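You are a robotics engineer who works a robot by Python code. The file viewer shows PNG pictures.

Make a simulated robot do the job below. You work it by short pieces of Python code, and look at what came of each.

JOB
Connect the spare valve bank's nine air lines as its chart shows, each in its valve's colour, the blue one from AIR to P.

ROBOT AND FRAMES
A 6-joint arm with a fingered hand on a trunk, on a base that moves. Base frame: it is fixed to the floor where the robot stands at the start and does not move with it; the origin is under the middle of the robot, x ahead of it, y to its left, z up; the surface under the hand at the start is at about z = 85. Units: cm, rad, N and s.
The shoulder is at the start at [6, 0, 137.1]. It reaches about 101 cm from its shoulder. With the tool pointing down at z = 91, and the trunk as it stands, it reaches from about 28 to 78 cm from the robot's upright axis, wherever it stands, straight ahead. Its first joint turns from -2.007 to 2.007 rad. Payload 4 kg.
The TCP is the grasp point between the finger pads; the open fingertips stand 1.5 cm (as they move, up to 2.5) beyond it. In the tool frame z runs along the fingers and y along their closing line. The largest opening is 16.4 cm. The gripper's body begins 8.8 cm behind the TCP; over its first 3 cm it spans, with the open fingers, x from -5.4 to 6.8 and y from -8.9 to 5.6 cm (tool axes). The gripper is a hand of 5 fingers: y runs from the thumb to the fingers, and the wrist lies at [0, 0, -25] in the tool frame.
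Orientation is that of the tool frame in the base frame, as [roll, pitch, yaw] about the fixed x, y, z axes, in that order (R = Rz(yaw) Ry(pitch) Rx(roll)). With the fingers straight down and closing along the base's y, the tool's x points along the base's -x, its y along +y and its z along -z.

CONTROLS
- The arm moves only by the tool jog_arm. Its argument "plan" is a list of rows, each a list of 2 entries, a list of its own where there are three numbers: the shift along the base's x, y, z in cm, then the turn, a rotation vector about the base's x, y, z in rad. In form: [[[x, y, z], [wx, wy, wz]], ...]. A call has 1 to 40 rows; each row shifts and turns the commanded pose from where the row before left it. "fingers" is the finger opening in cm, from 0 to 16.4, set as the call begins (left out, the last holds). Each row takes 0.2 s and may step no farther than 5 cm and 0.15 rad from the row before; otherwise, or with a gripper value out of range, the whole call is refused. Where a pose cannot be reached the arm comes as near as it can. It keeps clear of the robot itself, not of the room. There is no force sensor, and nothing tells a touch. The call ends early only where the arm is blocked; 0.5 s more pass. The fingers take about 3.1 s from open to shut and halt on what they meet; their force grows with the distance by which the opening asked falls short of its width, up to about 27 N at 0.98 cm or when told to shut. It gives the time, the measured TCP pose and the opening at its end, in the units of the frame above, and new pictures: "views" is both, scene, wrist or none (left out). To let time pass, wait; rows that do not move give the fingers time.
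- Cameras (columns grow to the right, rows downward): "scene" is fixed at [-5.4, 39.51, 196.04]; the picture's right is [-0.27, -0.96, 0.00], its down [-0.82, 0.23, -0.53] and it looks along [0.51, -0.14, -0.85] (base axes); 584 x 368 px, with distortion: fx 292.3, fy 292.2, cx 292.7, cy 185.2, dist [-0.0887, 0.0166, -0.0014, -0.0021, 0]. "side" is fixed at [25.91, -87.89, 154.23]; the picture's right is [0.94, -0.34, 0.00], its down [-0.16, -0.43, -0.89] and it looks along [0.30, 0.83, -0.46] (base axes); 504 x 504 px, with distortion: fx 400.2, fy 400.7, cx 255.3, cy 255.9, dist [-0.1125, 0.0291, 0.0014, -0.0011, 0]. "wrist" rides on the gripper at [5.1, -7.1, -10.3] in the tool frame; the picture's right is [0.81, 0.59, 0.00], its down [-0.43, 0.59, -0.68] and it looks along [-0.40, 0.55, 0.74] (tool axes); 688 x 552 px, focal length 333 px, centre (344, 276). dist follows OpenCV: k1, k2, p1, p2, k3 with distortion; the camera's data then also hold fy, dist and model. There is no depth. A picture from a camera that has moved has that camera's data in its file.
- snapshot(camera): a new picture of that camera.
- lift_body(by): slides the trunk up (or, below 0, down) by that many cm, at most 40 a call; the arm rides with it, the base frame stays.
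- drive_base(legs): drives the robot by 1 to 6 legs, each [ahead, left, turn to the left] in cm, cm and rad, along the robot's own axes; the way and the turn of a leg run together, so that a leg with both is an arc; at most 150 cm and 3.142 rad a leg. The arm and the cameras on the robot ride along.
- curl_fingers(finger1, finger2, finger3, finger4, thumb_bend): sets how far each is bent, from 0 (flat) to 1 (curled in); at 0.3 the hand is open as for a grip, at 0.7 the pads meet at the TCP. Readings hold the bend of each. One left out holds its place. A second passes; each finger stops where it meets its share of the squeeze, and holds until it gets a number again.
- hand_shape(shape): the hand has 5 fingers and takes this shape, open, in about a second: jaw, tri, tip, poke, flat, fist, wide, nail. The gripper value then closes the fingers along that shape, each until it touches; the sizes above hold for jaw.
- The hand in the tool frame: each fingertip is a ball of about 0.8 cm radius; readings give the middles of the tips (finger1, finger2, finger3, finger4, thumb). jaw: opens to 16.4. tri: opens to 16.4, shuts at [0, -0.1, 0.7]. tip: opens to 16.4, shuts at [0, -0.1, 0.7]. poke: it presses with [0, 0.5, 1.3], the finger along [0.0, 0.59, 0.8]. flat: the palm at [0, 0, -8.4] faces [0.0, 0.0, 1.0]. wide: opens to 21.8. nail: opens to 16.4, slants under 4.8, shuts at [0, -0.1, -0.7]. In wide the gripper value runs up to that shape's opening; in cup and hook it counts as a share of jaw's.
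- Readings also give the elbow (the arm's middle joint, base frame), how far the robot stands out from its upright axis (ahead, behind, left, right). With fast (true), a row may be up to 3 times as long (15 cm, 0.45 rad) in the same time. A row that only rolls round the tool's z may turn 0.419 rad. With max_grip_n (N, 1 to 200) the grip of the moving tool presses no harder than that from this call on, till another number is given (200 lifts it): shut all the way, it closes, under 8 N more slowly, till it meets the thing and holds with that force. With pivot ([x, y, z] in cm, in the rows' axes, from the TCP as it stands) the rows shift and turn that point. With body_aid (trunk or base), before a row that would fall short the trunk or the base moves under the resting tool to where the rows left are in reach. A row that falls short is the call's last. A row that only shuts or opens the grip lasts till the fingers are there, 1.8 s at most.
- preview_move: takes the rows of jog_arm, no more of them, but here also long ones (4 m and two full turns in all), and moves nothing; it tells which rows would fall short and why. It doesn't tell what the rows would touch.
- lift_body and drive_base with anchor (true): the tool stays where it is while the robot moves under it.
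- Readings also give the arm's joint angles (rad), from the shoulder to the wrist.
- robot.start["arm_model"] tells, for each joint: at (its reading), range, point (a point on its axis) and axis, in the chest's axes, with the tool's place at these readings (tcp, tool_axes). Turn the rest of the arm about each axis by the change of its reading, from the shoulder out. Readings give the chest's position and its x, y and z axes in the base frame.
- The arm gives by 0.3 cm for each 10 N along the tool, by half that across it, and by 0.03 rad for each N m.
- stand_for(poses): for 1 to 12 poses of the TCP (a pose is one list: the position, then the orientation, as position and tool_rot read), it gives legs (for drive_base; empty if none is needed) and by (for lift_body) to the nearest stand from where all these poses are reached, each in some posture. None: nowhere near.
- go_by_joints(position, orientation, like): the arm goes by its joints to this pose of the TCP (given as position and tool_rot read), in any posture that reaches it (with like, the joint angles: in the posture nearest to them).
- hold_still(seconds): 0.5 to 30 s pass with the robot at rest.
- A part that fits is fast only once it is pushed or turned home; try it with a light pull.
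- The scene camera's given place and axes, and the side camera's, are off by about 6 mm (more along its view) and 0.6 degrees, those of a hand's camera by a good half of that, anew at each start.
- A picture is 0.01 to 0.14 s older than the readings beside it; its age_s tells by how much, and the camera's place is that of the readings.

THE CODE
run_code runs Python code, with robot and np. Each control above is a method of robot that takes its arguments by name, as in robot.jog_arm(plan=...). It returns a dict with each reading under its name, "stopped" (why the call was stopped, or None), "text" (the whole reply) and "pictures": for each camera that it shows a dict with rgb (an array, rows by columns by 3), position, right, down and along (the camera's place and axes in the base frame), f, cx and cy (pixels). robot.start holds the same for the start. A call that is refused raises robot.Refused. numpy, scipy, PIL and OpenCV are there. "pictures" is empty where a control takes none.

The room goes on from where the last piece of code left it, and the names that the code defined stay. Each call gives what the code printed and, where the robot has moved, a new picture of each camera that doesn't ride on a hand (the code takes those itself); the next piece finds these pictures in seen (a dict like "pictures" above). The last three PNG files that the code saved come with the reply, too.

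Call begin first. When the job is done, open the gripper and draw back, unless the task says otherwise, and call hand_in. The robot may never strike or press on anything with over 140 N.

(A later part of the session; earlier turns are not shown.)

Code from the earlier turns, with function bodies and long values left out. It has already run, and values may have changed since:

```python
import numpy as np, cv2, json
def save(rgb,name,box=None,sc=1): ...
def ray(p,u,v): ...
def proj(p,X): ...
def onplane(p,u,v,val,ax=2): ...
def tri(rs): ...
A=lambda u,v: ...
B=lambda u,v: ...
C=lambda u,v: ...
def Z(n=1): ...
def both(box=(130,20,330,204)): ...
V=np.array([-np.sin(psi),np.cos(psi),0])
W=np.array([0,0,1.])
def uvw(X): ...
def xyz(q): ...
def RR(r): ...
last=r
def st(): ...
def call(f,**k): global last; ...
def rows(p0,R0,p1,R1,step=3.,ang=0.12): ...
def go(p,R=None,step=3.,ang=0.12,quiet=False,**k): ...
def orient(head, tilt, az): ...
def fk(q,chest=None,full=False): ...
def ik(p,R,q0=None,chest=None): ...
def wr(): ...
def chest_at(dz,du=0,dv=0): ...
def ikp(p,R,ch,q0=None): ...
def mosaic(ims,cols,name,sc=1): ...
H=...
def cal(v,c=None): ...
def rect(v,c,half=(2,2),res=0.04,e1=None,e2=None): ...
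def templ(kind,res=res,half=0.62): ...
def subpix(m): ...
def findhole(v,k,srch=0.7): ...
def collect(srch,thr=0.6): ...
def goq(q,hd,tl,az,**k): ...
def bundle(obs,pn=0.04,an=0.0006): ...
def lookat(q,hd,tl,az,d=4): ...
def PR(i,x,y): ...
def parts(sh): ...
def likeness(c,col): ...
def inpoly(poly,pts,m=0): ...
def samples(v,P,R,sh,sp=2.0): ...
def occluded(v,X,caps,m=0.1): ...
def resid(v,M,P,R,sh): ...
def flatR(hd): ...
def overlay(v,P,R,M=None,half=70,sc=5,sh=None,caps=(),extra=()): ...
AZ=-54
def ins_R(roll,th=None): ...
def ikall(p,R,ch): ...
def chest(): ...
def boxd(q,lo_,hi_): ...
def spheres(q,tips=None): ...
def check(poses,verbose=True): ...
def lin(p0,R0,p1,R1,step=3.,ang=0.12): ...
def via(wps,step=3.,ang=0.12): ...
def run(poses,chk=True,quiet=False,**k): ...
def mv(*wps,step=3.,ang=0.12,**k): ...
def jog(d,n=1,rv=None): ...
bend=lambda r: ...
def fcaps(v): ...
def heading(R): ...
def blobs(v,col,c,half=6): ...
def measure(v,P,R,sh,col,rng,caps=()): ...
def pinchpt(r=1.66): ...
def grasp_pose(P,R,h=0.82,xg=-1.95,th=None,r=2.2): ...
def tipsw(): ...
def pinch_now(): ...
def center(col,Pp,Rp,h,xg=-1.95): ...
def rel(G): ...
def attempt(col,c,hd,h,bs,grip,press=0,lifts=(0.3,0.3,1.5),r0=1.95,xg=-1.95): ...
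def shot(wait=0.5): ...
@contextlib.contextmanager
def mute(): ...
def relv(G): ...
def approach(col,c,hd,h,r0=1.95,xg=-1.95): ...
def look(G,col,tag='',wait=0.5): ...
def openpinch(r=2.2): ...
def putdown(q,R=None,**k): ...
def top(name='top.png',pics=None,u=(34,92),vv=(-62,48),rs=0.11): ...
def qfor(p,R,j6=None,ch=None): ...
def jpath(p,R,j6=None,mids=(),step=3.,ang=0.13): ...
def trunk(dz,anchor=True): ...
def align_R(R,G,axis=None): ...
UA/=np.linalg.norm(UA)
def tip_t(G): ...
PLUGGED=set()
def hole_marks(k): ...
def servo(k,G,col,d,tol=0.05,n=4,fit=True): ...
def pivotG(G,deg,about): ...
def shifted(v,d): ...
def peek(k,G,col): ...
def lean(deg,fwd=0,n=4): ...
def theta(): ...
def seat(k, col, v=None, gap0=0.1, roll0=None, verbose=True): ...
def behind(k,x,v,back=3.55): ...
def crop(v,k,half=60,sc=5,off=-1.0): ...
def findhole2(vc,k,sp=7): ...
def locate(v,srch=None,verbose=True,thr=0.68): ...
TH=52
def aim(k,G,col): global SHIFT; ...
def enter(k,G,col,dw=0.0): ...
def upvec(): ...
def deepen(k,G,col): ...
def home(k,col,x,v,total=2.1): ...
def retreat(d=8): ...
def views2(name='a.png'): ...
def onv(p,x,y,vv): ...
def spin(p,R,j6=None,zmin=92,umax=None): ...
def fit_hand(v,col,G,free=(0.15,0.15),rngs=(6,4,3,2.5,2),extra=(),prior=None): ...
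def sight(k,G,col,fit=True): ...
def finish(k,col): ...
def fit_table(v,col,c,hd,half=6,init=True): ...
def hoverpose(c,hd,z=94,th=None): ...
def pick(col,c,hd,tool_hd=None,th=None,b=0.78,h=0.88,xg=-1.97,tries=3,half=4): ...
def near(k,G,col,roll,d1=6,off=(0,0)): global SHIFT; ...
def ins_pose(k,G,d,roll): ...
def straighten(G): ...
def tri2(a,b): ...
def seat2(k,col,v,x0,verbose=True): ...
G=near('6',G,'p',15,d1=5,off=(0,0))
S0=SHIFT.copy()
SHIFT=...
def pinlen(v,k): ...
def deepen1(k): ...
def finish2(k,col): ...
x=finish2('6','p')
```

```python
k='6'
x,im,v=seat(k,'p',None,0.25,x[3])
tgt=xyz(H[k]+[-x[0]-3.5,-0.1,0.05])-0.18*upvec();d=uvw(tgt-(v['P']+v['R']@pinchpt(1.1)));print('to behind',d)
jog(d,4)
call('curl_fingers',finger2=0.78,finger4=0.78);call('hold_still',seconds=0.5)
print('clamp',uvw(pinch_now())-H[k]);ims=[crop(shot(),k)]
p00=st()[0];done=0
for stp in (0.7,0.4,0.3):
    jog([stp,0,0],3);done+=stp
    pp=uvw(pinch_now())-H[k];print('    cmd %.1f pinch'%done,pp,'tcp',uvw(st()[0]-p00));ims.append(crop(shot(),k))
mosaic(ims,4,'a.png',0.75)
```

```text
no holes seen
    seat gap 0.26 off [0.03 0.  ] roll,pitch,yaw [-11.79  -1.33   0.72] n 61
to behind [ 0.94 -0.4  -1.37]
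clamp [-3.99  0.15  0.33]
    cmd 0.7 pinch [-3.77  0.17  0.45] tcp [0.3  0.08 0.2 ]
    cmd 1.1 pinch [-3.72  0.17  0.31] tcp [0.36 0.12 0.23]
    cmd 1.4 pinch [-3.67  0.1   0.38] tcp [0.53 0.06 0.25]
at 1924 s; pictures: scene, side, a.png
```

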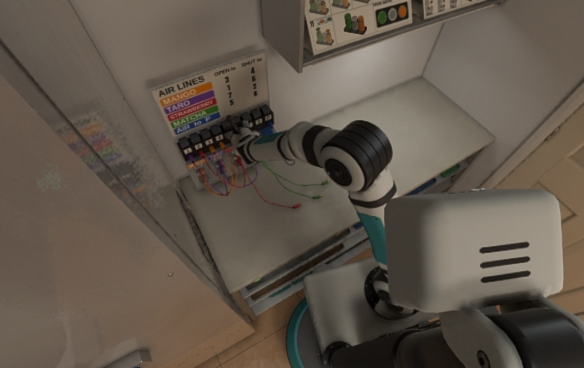

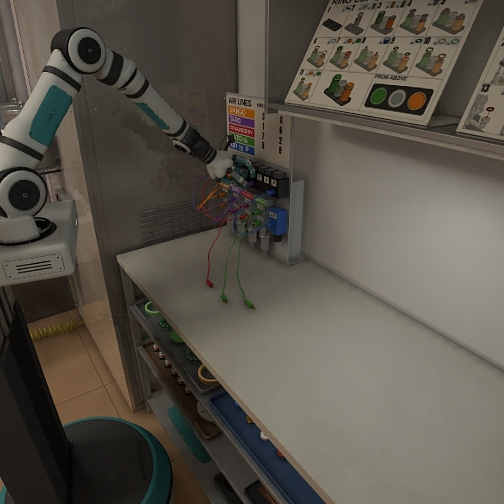

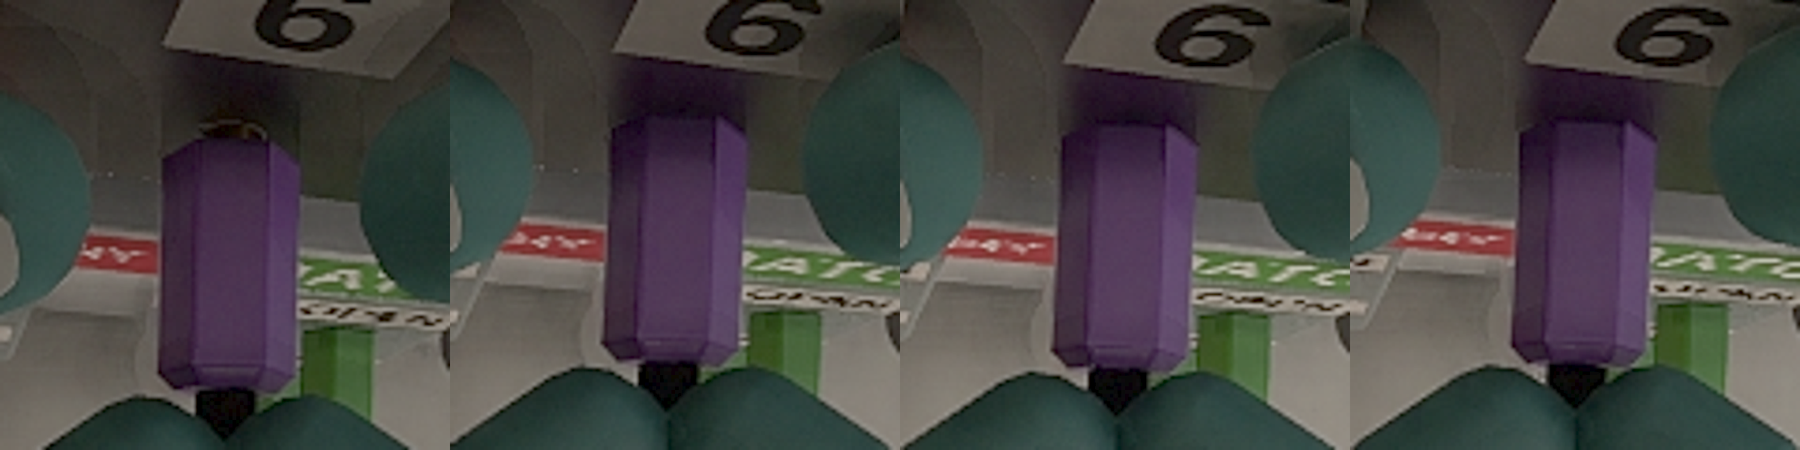

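```python
jog([-(done-(st()[0]-p00)@UA)-0.3,0,0],3)
call('curl_fingers',finger2=bend(2.1),finger4=bend(2.1))
jog(uvw(-1.0*UA+1.5*upvec()),3)
x,im,v=seat(k,'p',None,0.05,x[3]);mosaic([crop(v,k),cv2.resize(im,(600,600))],2,'a.png')
retreat(8)
mv((xyz([54,15,117]),None),step=2)
mv((xyz([52,8,108]),orient(-65,45,AZ)),step=2)
d=xyz([0,-8,0]);r=call('drive_base',legs=[[float(d[0]),float(d[1]),0]])
print(uvw(np.array(last['chest position'])),uvw(st()[0]))
for c,hds in (((58,-9),(-85,-92)),((54.3,8.3),(-85,-95)),((53.6,-1.4),(-95,-105))):
    print(c,[(hd,[np.round(q[3:],2) for z in (87,94) for q in ikall(*hoverpose(c,hd,z),chest())]) for hd in hds])
top()
```

```text
no holes seen
    seat gap 0.00 off [-0.05  0.14] roll,pitch,yaw [-9.66 -1.35 -0.55] n 60
  check ok e 0.00 jump 0.07 j4..6 [-1.84  0.4  -2.39] [-1.38  0.41 -1.88] {}
  at [ 54.04  14.78 117.24] err [ 0.04 -0.22  0.24] 0.003 q [-1.826, 0.415, -1.897]
  check ok e 0.00 jump 0.08 j4..6 [-1.77  0.49 -1.82] [-1.13  0.9  -1.35] {}
  at [ 51.82   8.16 107.83] err [-0.18  0.16 -0.17] 0.002 q [-1.126, 0.895, -1.346]
[  0.27   1.89 127.33] [ 51.88   0.17 107.89]
(58, -9) [(-85, [array([ 1.65, -1.18,  1.  , -1.06]), array([ 1.74, -1.12,  1.04, -1.13])]), (-92, [array([ 1.55, -1.06,  1.07, -1.1 ]), array([ 1.65, -1.  ,  1.11, -1.16])])]
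(54.3, 8.3) [(-85, [array([ 1.53, -0.88,  1.15, -1.06]), array([ 1.61, -0.84,  1.21, -1.11])]), (-95, [array([ 1.4 , -0.75,  1.25, -1.07]), array([ 1.47, -0.72,  1.32, -1.11])])]
(53.6, -1.4) [(-95, [array([ 1.59, -0.9 ,  1.12, -1.02]), array([ 1.67, -0.86,  1.18, -1.09])]), (-105, [array([ 1.47, -0.77,  1.22, -1.04]), array([ 1.55, -0.73,  1.28, -1.09])])]
at 1936 s; pictures: scene, side, a.png, top.png
```

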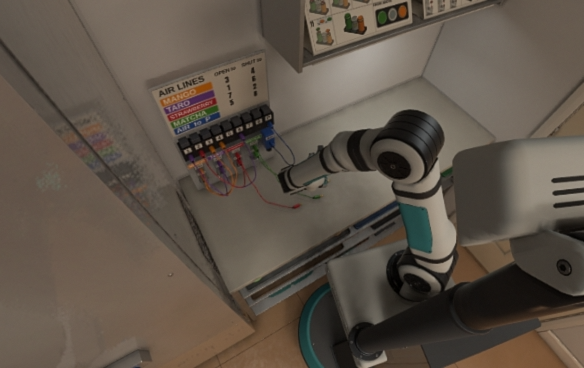

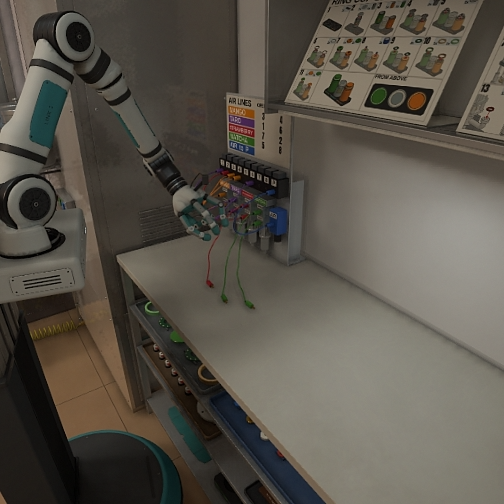

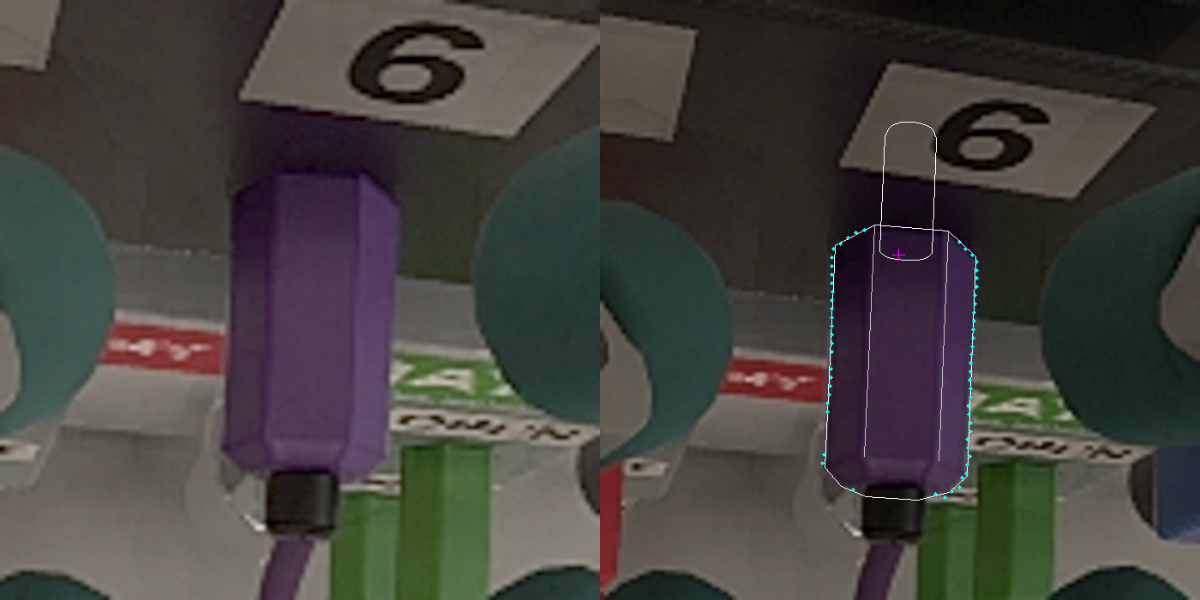

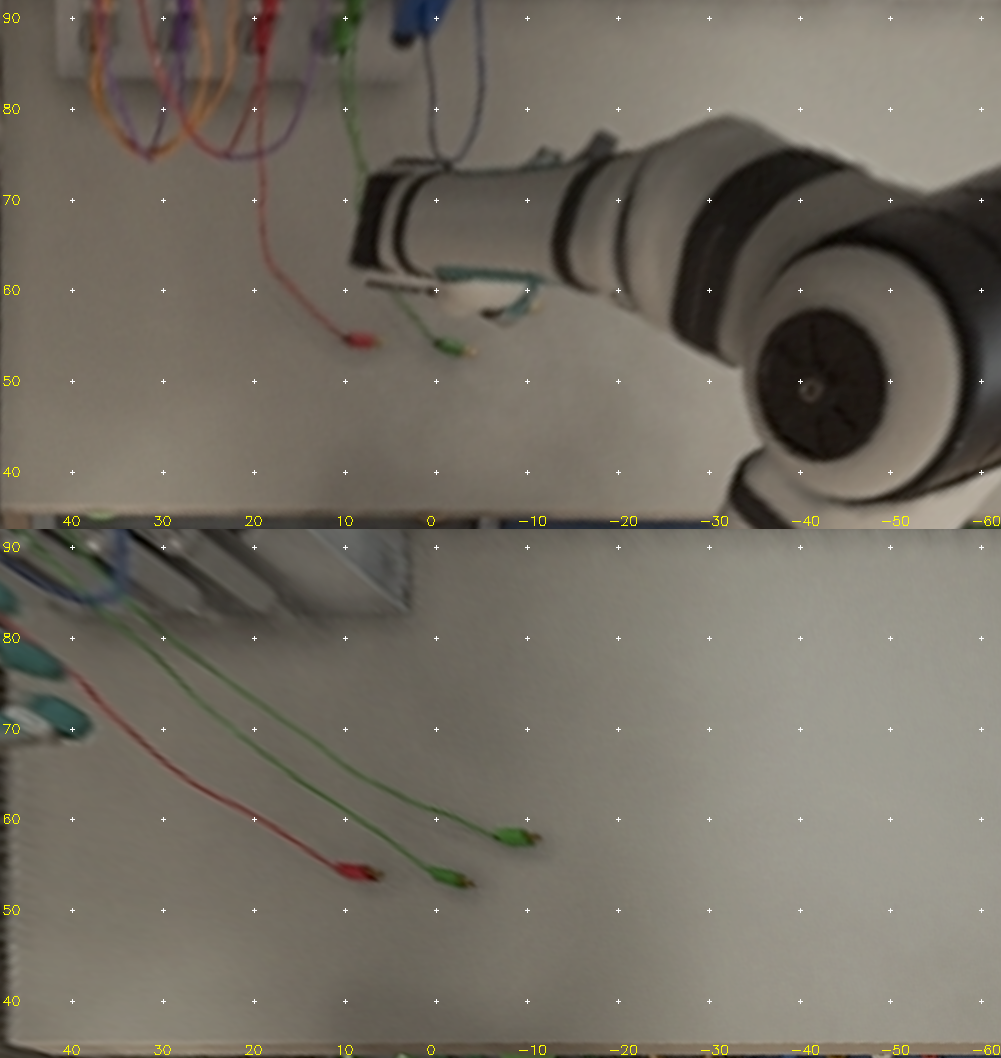

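```python
c=(54.3,8.3)
mv(hoverpose(c,-86,95),step=2)
G=pick('r',c,-95,tool_hd=-88,half=3)
mv((xyz([56,10,95]),orient(-78,TH,AZ)),(xyz([59,13,104]),orient(-55,TH,AZ)),(xyz([63,14,111]),orient(-32,TH,AZ)),step=1.3)
G,im,v=look(G,'r','up')
mv((xyz([67,14.3,113.5]),ins_R(12)),step=1.2,ang=0.08)
G,e,im,v=sight('7',G,'r')
G=near('7',G,'r',9,d1=5,off=(0,0))
print(theta(),last['joint angles'])
views2('b.png')
```

```text
check ok e 0.00 jump 0.08 j4..6 [-1.1   0.93 -1.31] [-0.82  1.23 -1.12] {}
  at [54.1  11.15 94.9 ] err [-0.    0.06 -0.1 ] 0.007 q [-0.824, 1.232, -1.117]
  plug [ 54.09   6.57 -94.61  85.69] n 74 good 74 tip 16
    open [-1.97  1.77  0.22  0.05] mismatch 7
    closed along,side,above,pitch [-1.96  1.04  0.75  4.68] plug z 85.84 tip h [1.35 1.43] 0.7 0.7
    lifted along,side,above,pitch [-1.95  1.04  0.76  5.19] plug z 87.54 tip h [3.03 3.1 ] 0.7 0.7
  check ok e 0.00 jump 0.04 j4..6 [-1.46  0.78 -1.47] [-0.86  1.17 -1.08] {}
  at [ 63.08  13.87 111.33] err [ 0.08 -0.13  0.33] 0.006 q [-1.461, 0.784, -1.484]
    up along,side,above,pitch [-1.93  1.04  0.69  6.5 ] plug z 110.43 tip h [25.91 25.98] 0.7 0.7
  check ok e 0.00 jump 0.07 j4..6 [-1.97  0.47 -1.67] [-1.52  0.75 -1.51] {}
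  at [ 66.95  14.37 113.5 ] err [-0.05  0.07  0.  ] 0.009 q [-1.948, 0.464, -1.681]
    holes 8:0.87 7:0.84 res 0.04 shift [-0.04  0.04 -0.02]
    tip-hole [-8.26 -0.23  0.11] yaw -1.3 pitch 8.2 grip [-1.92  1.04  0.69  8.27] tip_t [ 1.19 -1.31  3.16] | free [0.65 8.  ] [ 1.2  -1.32  3.14]
  check ok e 0.00 jump 0.27 j4..6 [-1.81  0.31 -2.32] [-1.36  0.39 -1.84] {}
  at [ 70.34  14.58 113.73] err [ 0.11  0.04 -0.1 ] 0.006 q [-1.388, 0.307, -2.286]
    holes 8:0.75 7:0.81 5:0.83 res 0.05 shift [-0.11  0.03 -0.01]
    tip-hole [-5.02  0.13 -0.18] yaw 0.1 pitch 0.1 grip [-1.92  1.04  0.7   8.11] tip_t [ 1.18 -1.31  3.17] | free [0.67 8.12] [ 1.19 -1.32  3.15]
  check ok e 0.00 jump 0.06 j4..6 [-1.34  0.31 -2.39] [-1.29  0.31 -2.34] {}
  at [ 72.09  14.54 113.96] err [-0.24  0.03  0.11] 0.004 q [-1.292, 0.312, -2.391]
    holes 8:0.72 7:0.72 5:0.77 res 0.14 shift [ 0.04  0.06 -0.08]
    tip-hole [-3.16 -0.02 -0.06] yaw -0.8 pitch -1.4 grip [-1.94  1.04  0.67  6.69] tip_t [ 1.16 -1.28  3.22] | free [0.47 5.32] [ 1.2  -1.32  3.11]
43.68931624079919 [-0.588, 0.471, 0.0, 1.861, -1.293, 0.314, -2.388]
at 1961 s; pictures: scene, side, pick0.png, a.png, b.png
```

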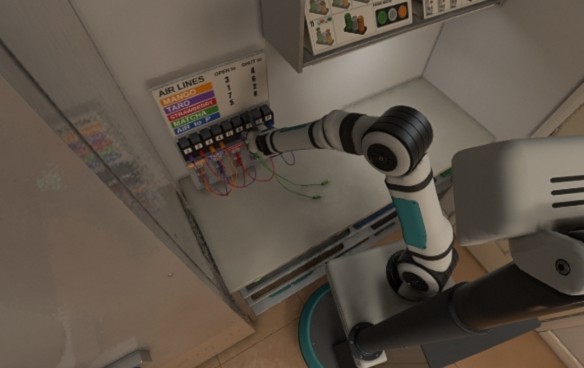

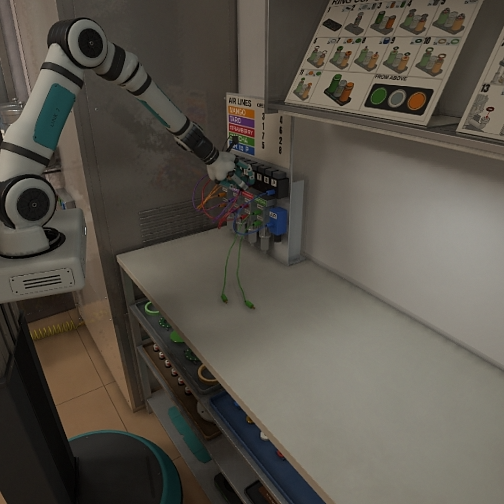

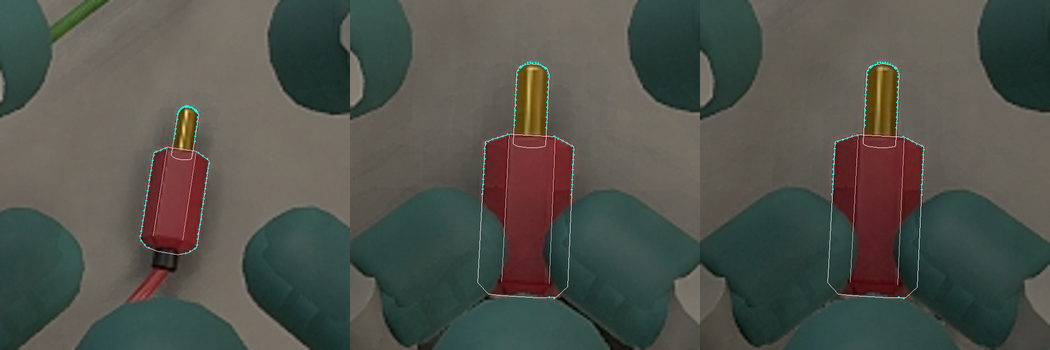

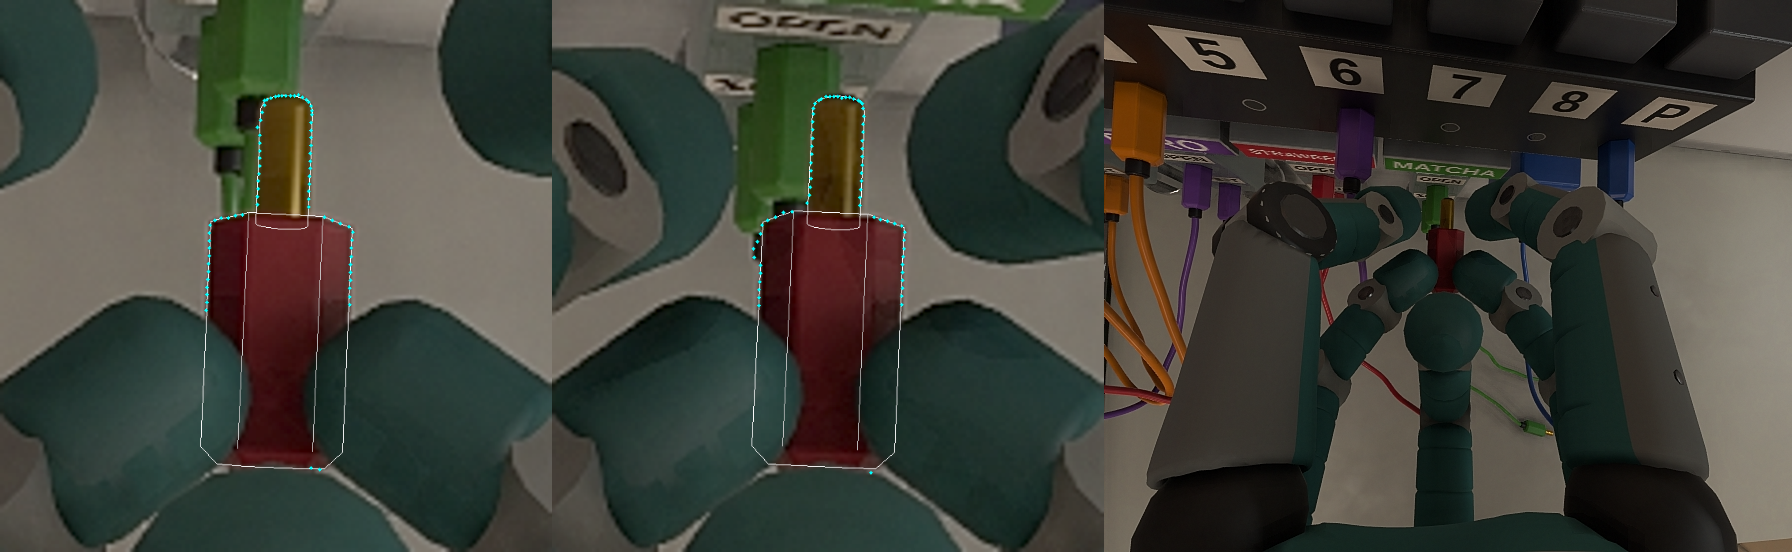

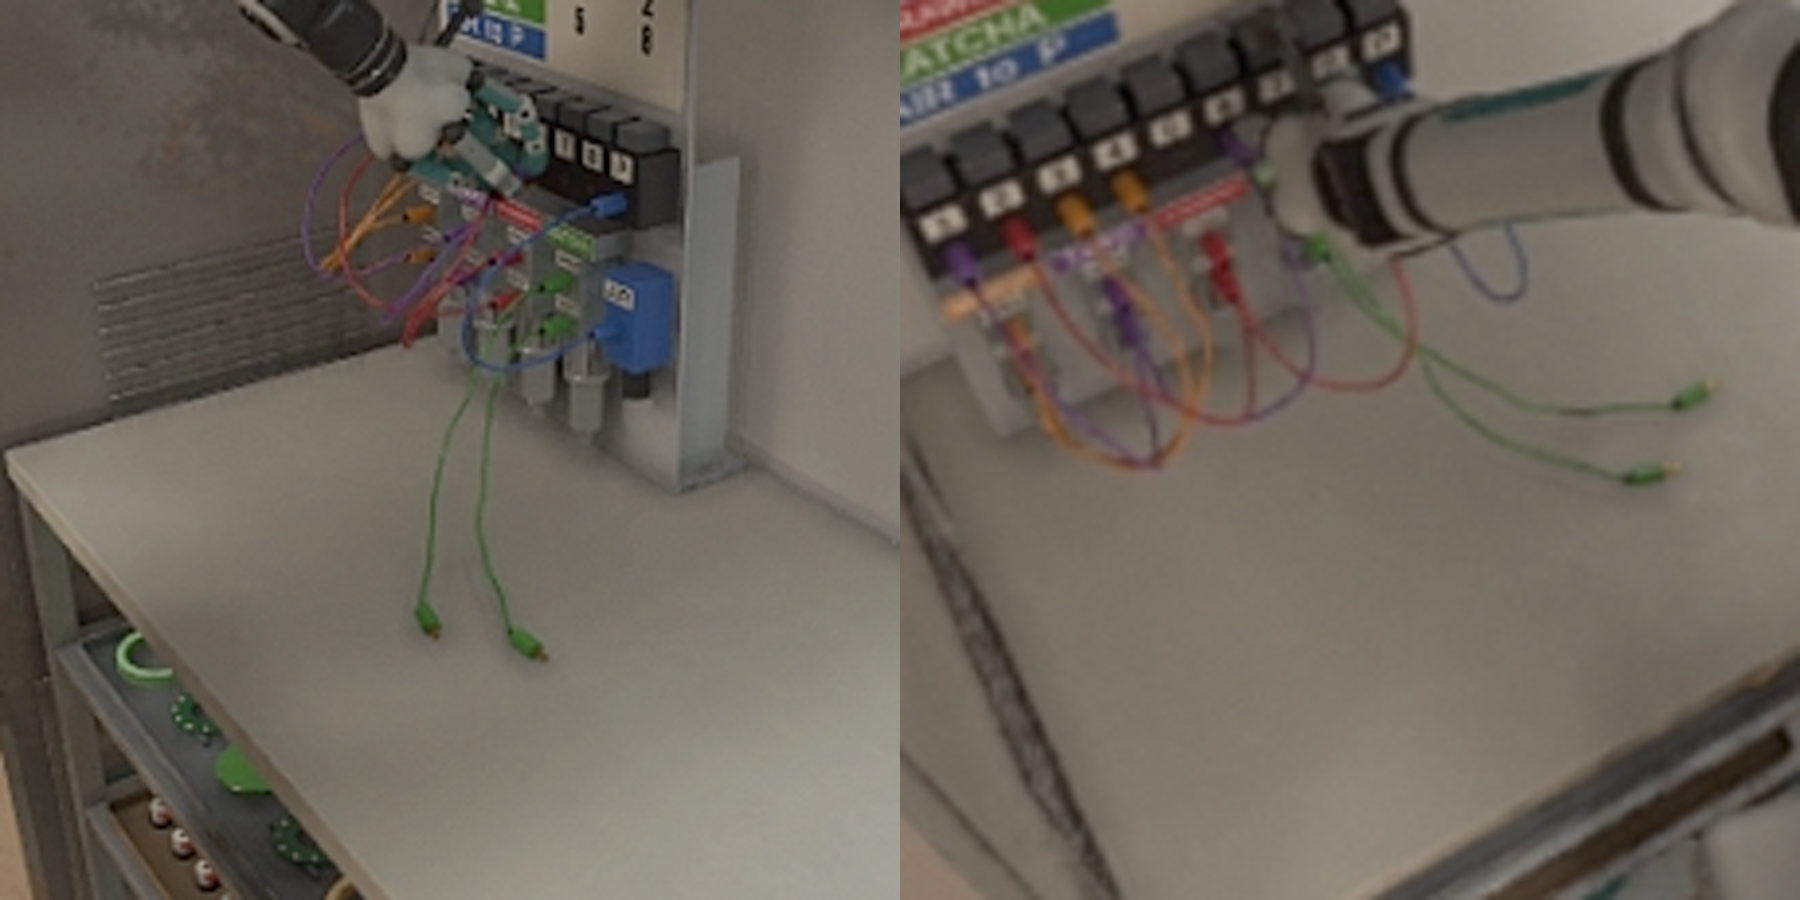

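```python
S0=SHIFT.copy()
e=enter('7',G,'r',dw=-0.04)
if np.linalg.norm(SHIFT-S0)>0.2: SHIFT=S0
print(uvw(SHIFT))
```

```text
tip-hole [-3.16 -0.02 -0.06] holes 3 shift [ 0.05  0.06 -0.09]
    tip-hole [-1.29  0.06 -0.02] holes 2 shift [-0.13  0.07  0.05]
    tip-hole [-0.44 -0.09 -0.1 ] holes 1 shift [-0.06  0.01 -0.04]
    tip-hole [ 0.37 -0.01 -0.05] holes 0 shift [-0.05  0.04 -0.03]
    tips [0.72, 0.98, 0.38] [-0.86, -0.47, 0.35] theta 43.7
[-0.05  0.04 -0.03]
at 1966 s; pictures: scene, side, a.png
```

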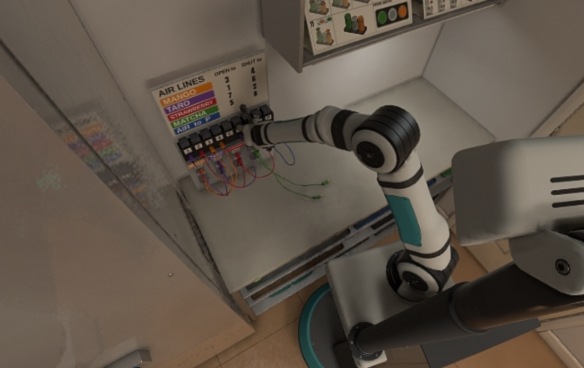

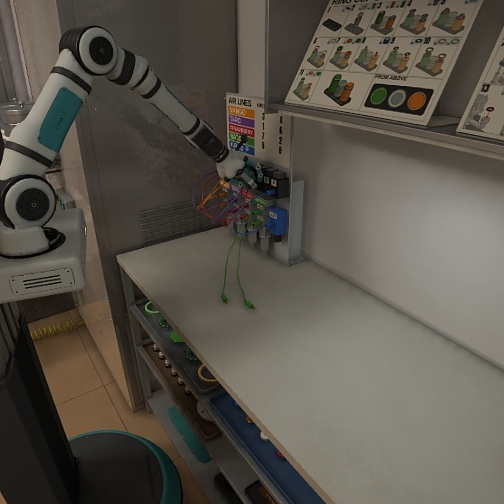

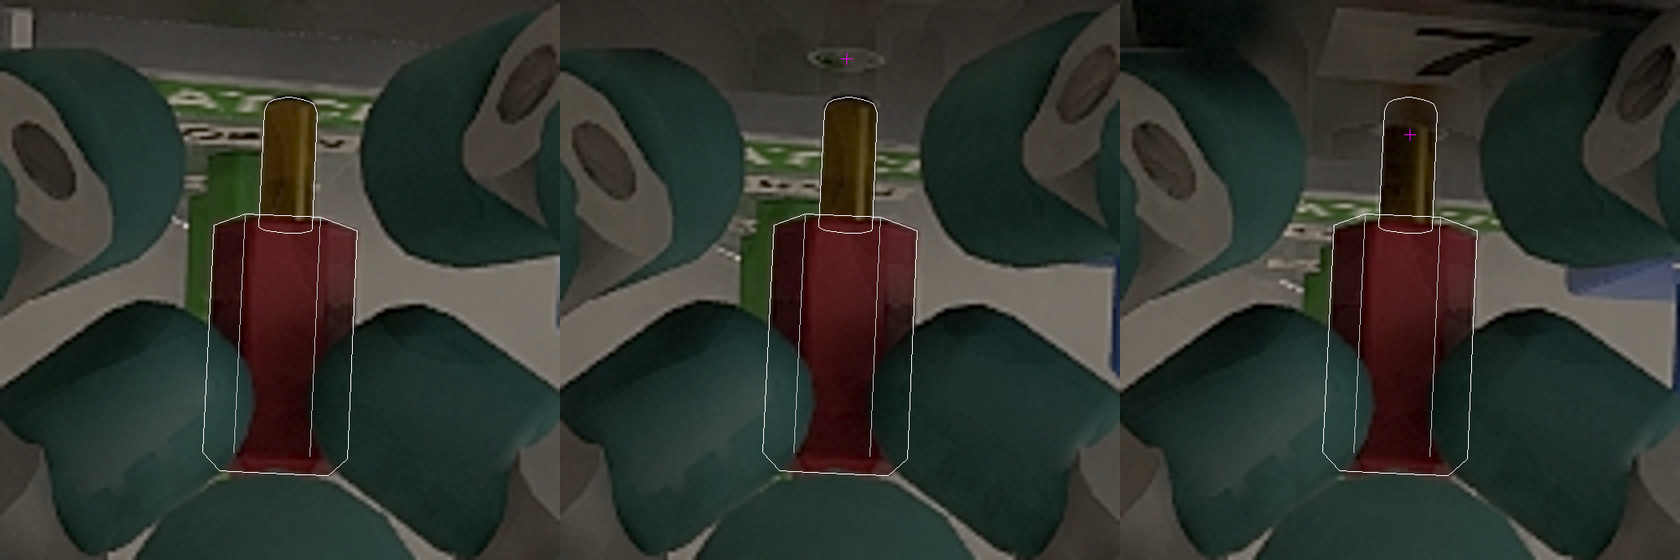

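```python
jog([0.05,0,0.06],1)
deepen1('7')
```

```text
pinch [-2.36  0.01  0.45] theta 48.2 ...####...........................................
at 1972 s; pictures: scene, side, a.png
```

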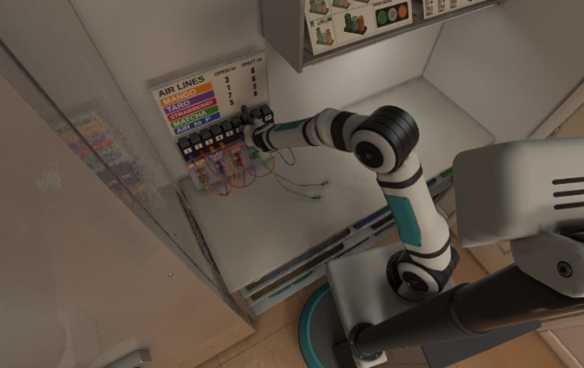

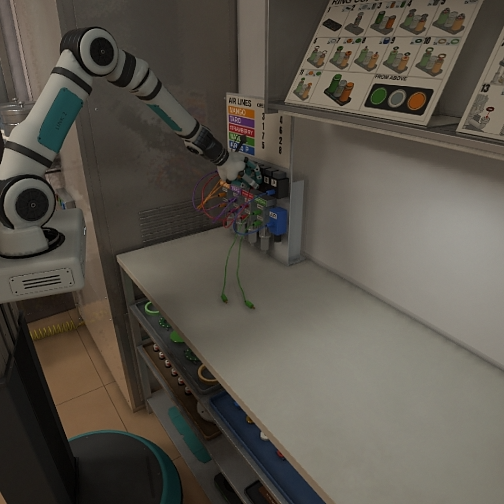

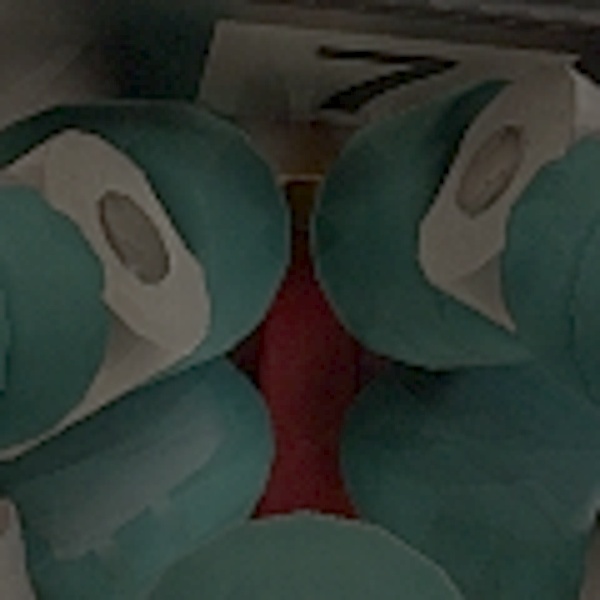

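```python
x=finish2('7','r');print(x)
```

```text
holes 5:0.74 res 0.02 shift [-0.01  0.05 -0.01]
    seat gap 0.53 off [-0.05  0.02] roll,pitch,yaw [-6.91 -1.33  0.56] n 74
    to behind [-0.15 -0.1  -0.9 ]
    clamp [-4.09 -0.08  0.31]
    cmd 0.9 pinch [-3.66 -0.13  0.26] tcp [0.6  0.07 0.03]
    cmd 1.4 pinch [-3.54  0.01  0.35] tcp [0.71 0.21 0.25]
    cmd 1.8 pinch [-3.56  0.01  0.21] tcp [0.81 0.2  0.3 ]
    no holes seen
    seat gap -0.06 off [0.04 0.07] roll,pitch,yaw [-1.78 -3.45  0.19] n 67
[-0.06  0.04  0.07 -0.03 -0.06  0.  ]
at 1989 s; pictures: scene, side, c.png
```

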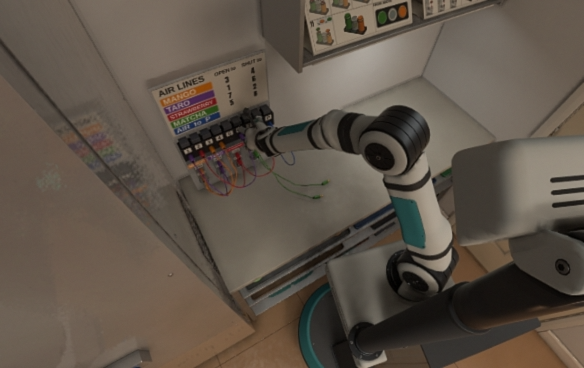

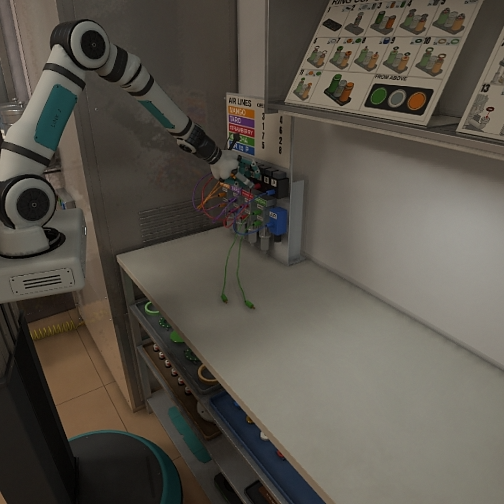

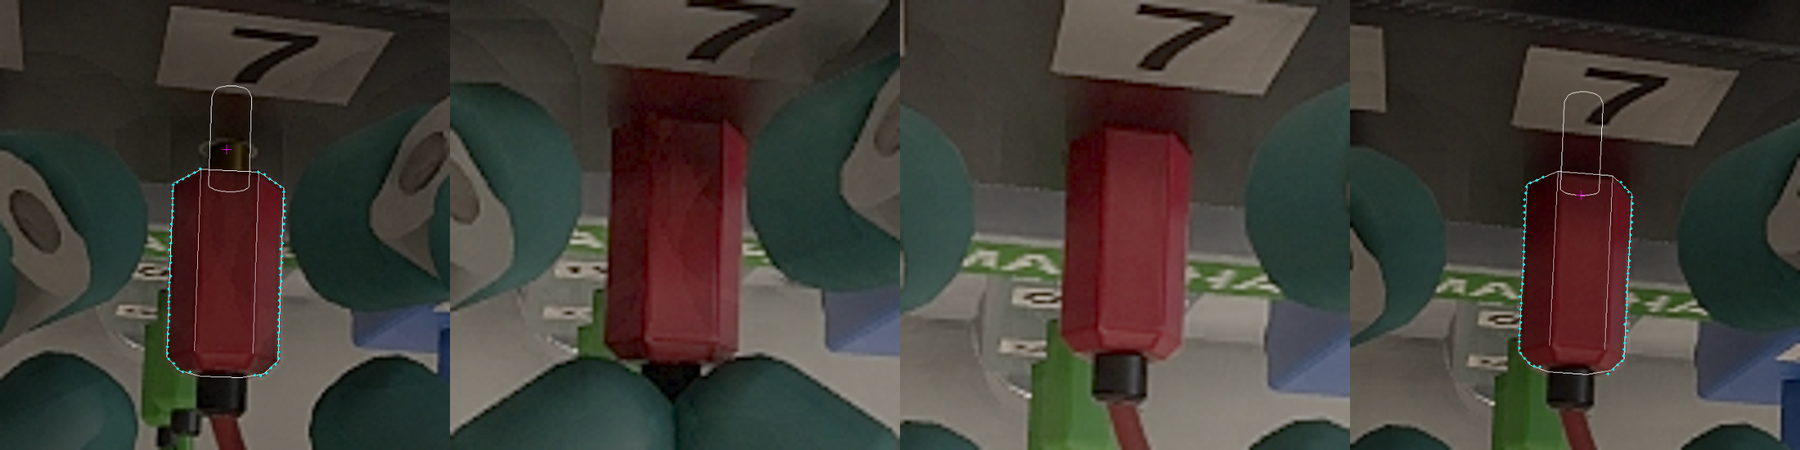

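```python
retreat(8)
mv((xyz([54,12,117]),None),step=2)
mv((xyz([52,4,107]),orient(-70,47,AZ)),step=2)
c=(53.6,-1.4)
mv(hoverpose(c,-96,95),step=2)
G=pick('g',c,-107,tool_hd=-99,half=3)
mv((xyz([54.5,2,95]),orient(-85,TH,AZ)),(xyz([56,8,104]),orient(-55,TH,AZ)),(xyz([61,13,113]),orient(-28,TH,AZ)),step=1.3)
G,im,v=look(G,'g','up')
mv((xyz([66,18,116]),ins_R(12)),(xyz([68,22.3,115]),ins_R(7)),step=1.2,ang=0.08)
G,e,im,v=sight('5',G,'g')
G=near('5',G,'g',4,d1=5,off=(0,0.2))
print(theta(),last['joint angles'])
views2('b.png')
```

```text
check ok e 0.00 jump 0.08 j4..6 [-1.82  0.34 -2.34] [-1.34  0.39 -1.78] {}
  at [ 54.13  11.96 117.01] err [ 0.13 -0.04  0.01] 0.000 q [-1.82, 0.396, -1.778]
  check ok e 0.00 jump 0.09 j4..6 [-1.75  0.48 -1.72] [-1.02  1.01 -1.29] {}
  at [ 51.88   3.77 107.02] err [-0.12 -0.23  0.02] 0.007 q [-1.019, 1.007, -1.297]
  check ok e 0.00 jump 0.07 j4..6 [-1.    1.03 -1.26] [-0.84  1.2  -1.1 ] {}
  at [53.9  1.2 94.9] err [ 0.01 -0.19 -0.1 ] 0.006 q [-0.843, 1.201, -1.091]
  plug [  53.3    -3.39 -106.55   85.72] n 74 good 74 tip 16
    open [-2.01  1.74  0.44  0.26] mismatch 8
    closed along,side,above,pitch [-2.07  1.02  0.95  8.64] plug z 86.00 tip h [1.64 1.64] 0.7 0.7
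    lifted along,side,above,pitch [-2.06  1.02  0.8   7.29] plug z 87.75 tip h [3.28 3.28] 0.7 0.7
  check ok e 0.00 jump 0.03 j4..6 [-1.53  0.73 -1.48] [-0.88  1.14 -1.05] {}
  at [ 61.    13.12 113.08] err [0.   0.12 0.08] 0.004 q [-1.513, 0.738, -1.487]
    up along,side,above,pitch [-1.99  1.02  0.81 12.83] plug z 112.37 tip h [27.73 27.73] 0.7 0.7
  check ok e 0.00 jump 0.06 j4..6 [-1.76  0.47 -1.83] [-1.55  0.71 -1.53] {}
  at [ 67.91  22.21 114.94] err [-0.09 -0.09 -0.06] 0.007 q [-1.756, 0.475, -1.749]
    holes 8:0.81 5:0.82 res 0.06 shift [ 0.01  0.02 -0.03]
    tip-hole [-7.21  0.01  2.01] yaw 8.0 pitch 14.2 grip [-1.9   1.02  0.67 14.85] tip_t [ 1.21 -1.73  2.92] | free [ 0.33 10.46] [ 1.26 -1.75  2.83]
  check ok e 0.00 jump 0.21 j4..6 [-1.55  0.46 -2.27] [-1.13  0.48 -1.92] {}
  at [ 70.27  22.7  113.75] err [0.06 0.   0.04] 0.008 q [-1.117, 0.483, -2.278]
    holes 8:0.83 5:0.80 res 0.05 shift [-0.03  0.05 -0.07]
    tip-hole [-4.95  0.04 -0.03] yaw -5.4 pitch 2.8 grip [-1.99  1.02  0.7  12.44] tip_t [ 1.22 -1.63  3.08] | free [ 0.77 12.75] [ 1.21 -1.62  3.12]
  check ok e 0.00 jump 0.09 j4..6 [-1.1   0.39 -2.43] [-1.07  0.44 -2.35] {}
  at [ 72.25  22.39 113.67] err [ 0.07  0.   -0.11] 0.004 q [-1.077, 0.396, -2.426]
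    holes 8:0.75 5:0.76 res 0.17 shift [-0.03  0.04 -0.01]
    tip-hole [-2.99 -0.   -0.13] yaw 0.2 pitch 2.4 grip [-1.99  1.02  0.7  12.31] tip_t [ 1.21 -1.63  3.08] | free [ 0.64 11.62] [ 1.21 -1.65  3.06]
42.179300024639275 [-0.71, 0.538, 0.0, 1.742, -1.079, 0.394, -2.423]
at 2024 s; pictures: scene, side, pick0.png, a.png, b.png
```

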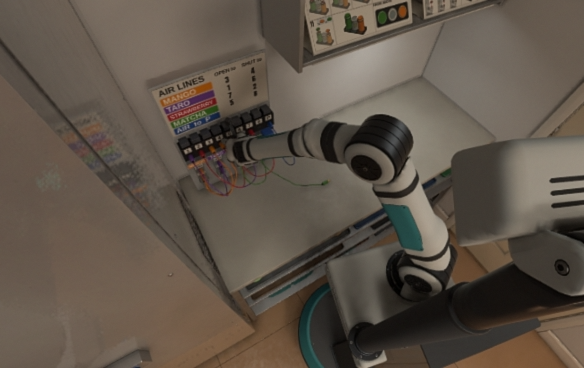

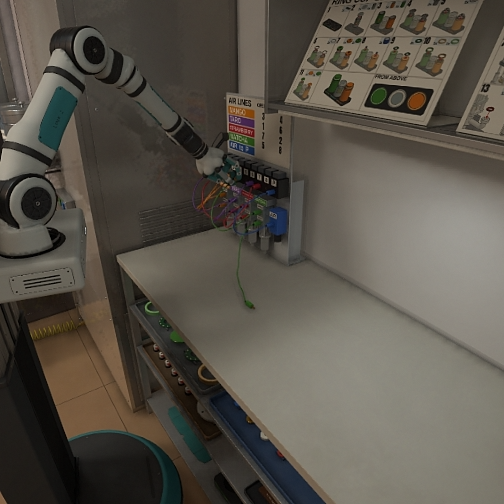

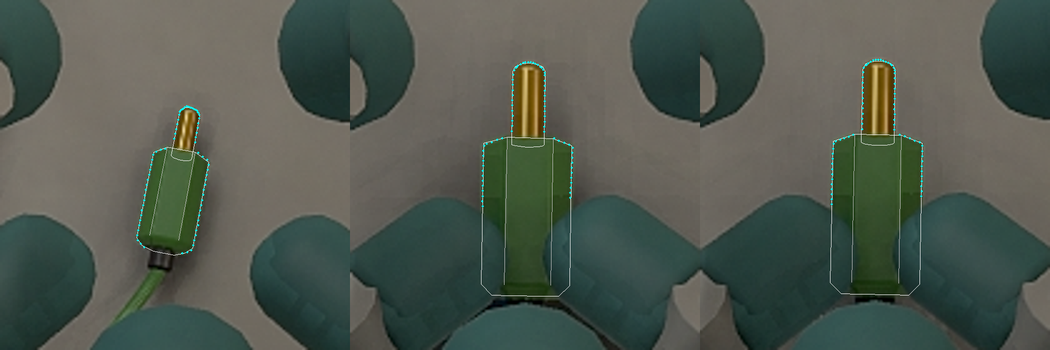

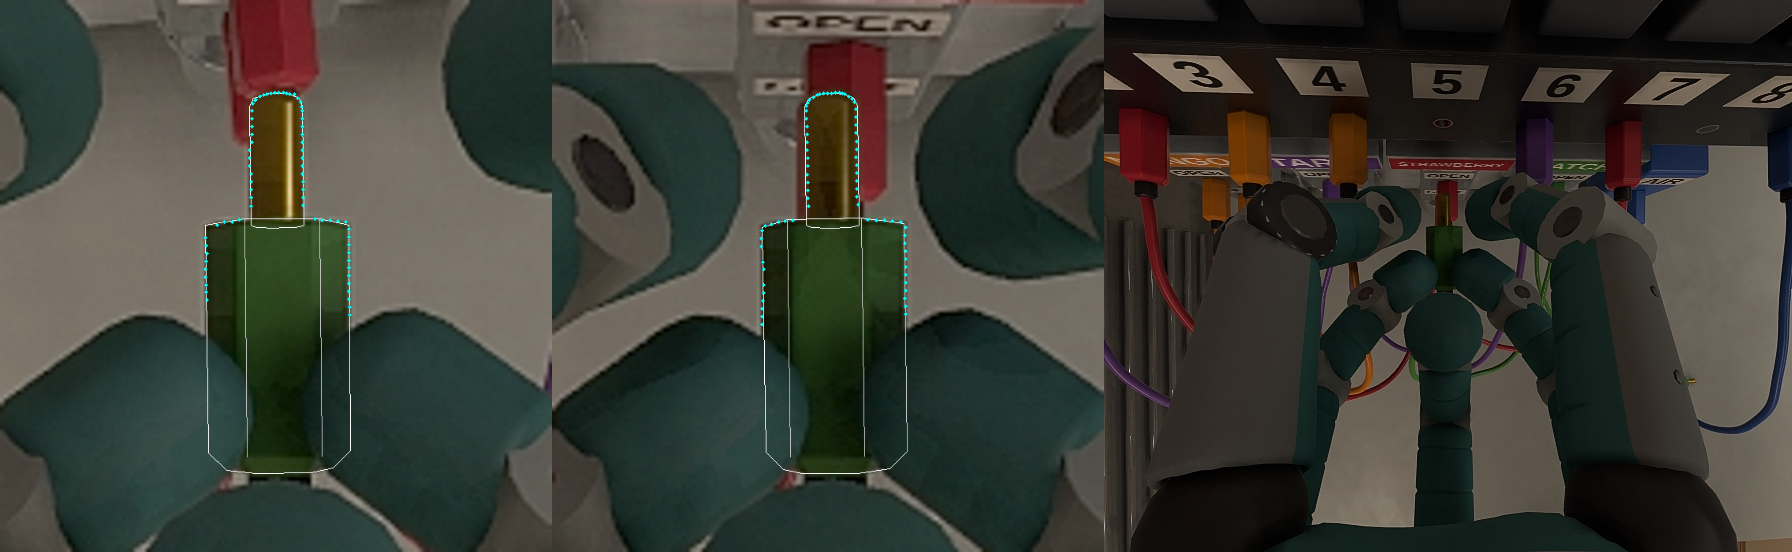

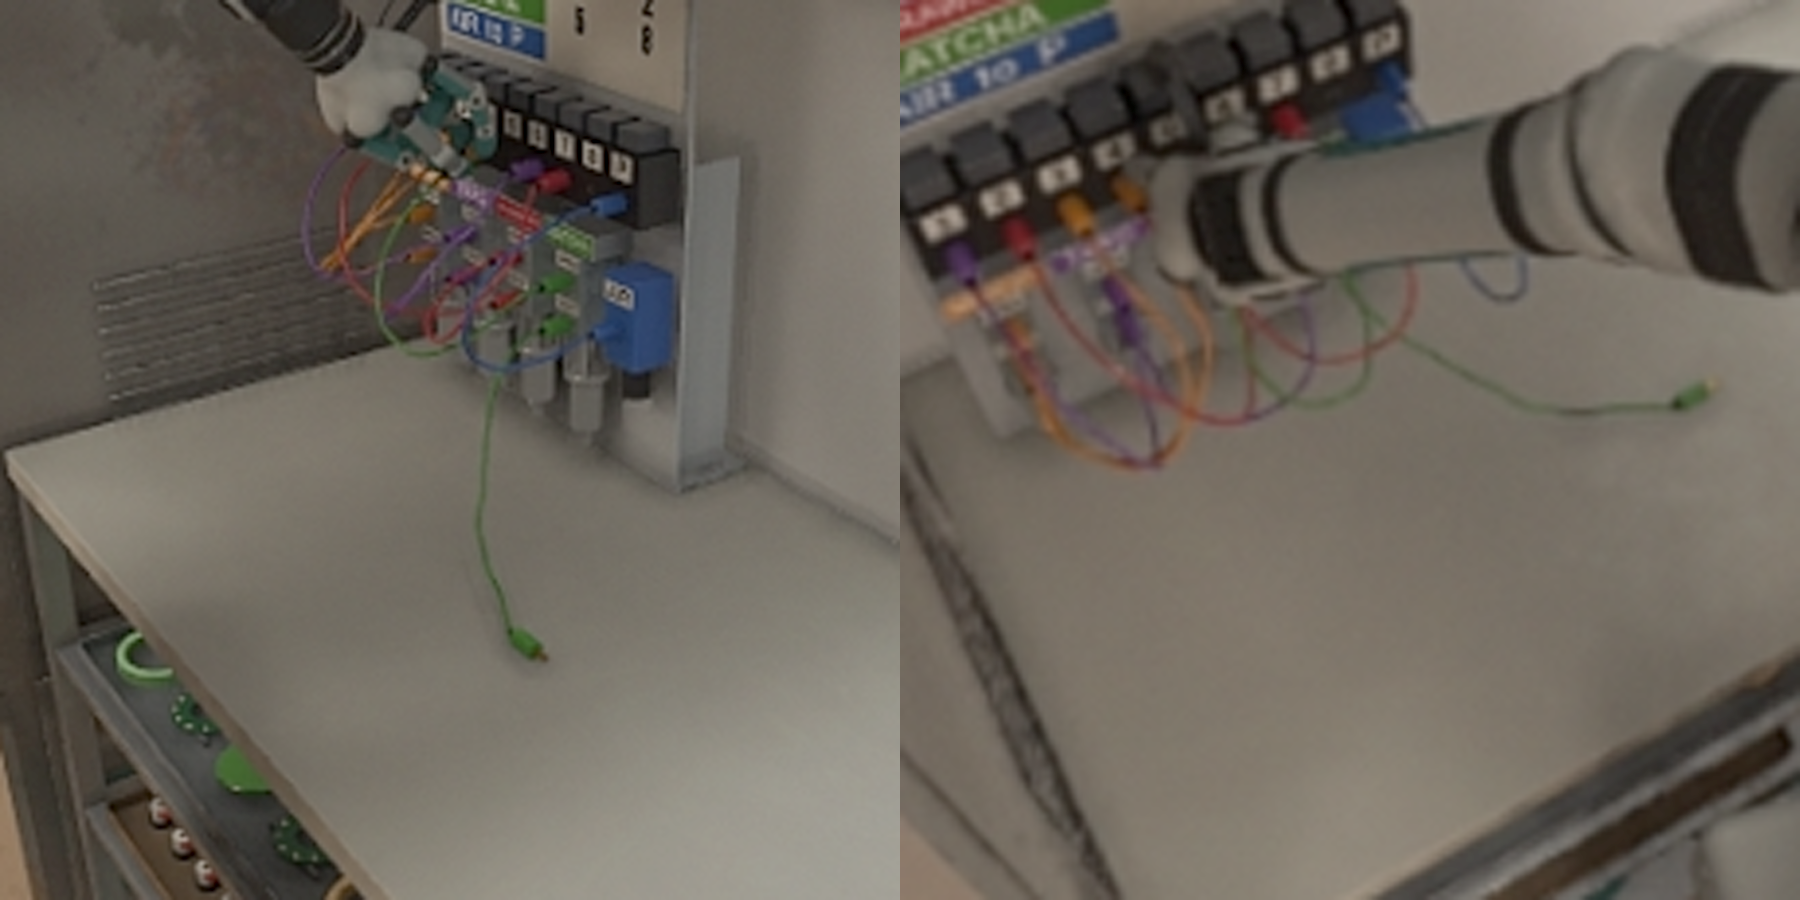

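```python
S0=SHIFT.copy()
e=enter('5',G,'g')
if np.linalg.norm(SHIFT-S0)>0.15: SHIFT=S0
print(uvw(SHIFT))
```

```text
tip-hole [-3.01 -0.   -0.09] holes 2 shift [-0.04  0.03  0.02]
    tip-hole [-1.33  0.05  0.14] holes 1 shift [-0.02  0.07 -0.02]
    tip-hole [-0.51  0.01  0.01] holes 1 shift [-0.14  0.06 -0.02]
    tip-hole [ 0.39  0.01 -0.1 ] holes 1 shift [-0.03 -0.01  0.08]
    tips [0.65, 0.79, 0.38] [-0.97, -0.44, 0.33] theta 42.2
[-0.06  0.02  0.03]
at 2028 s; pictures: scene, side, a.png
```

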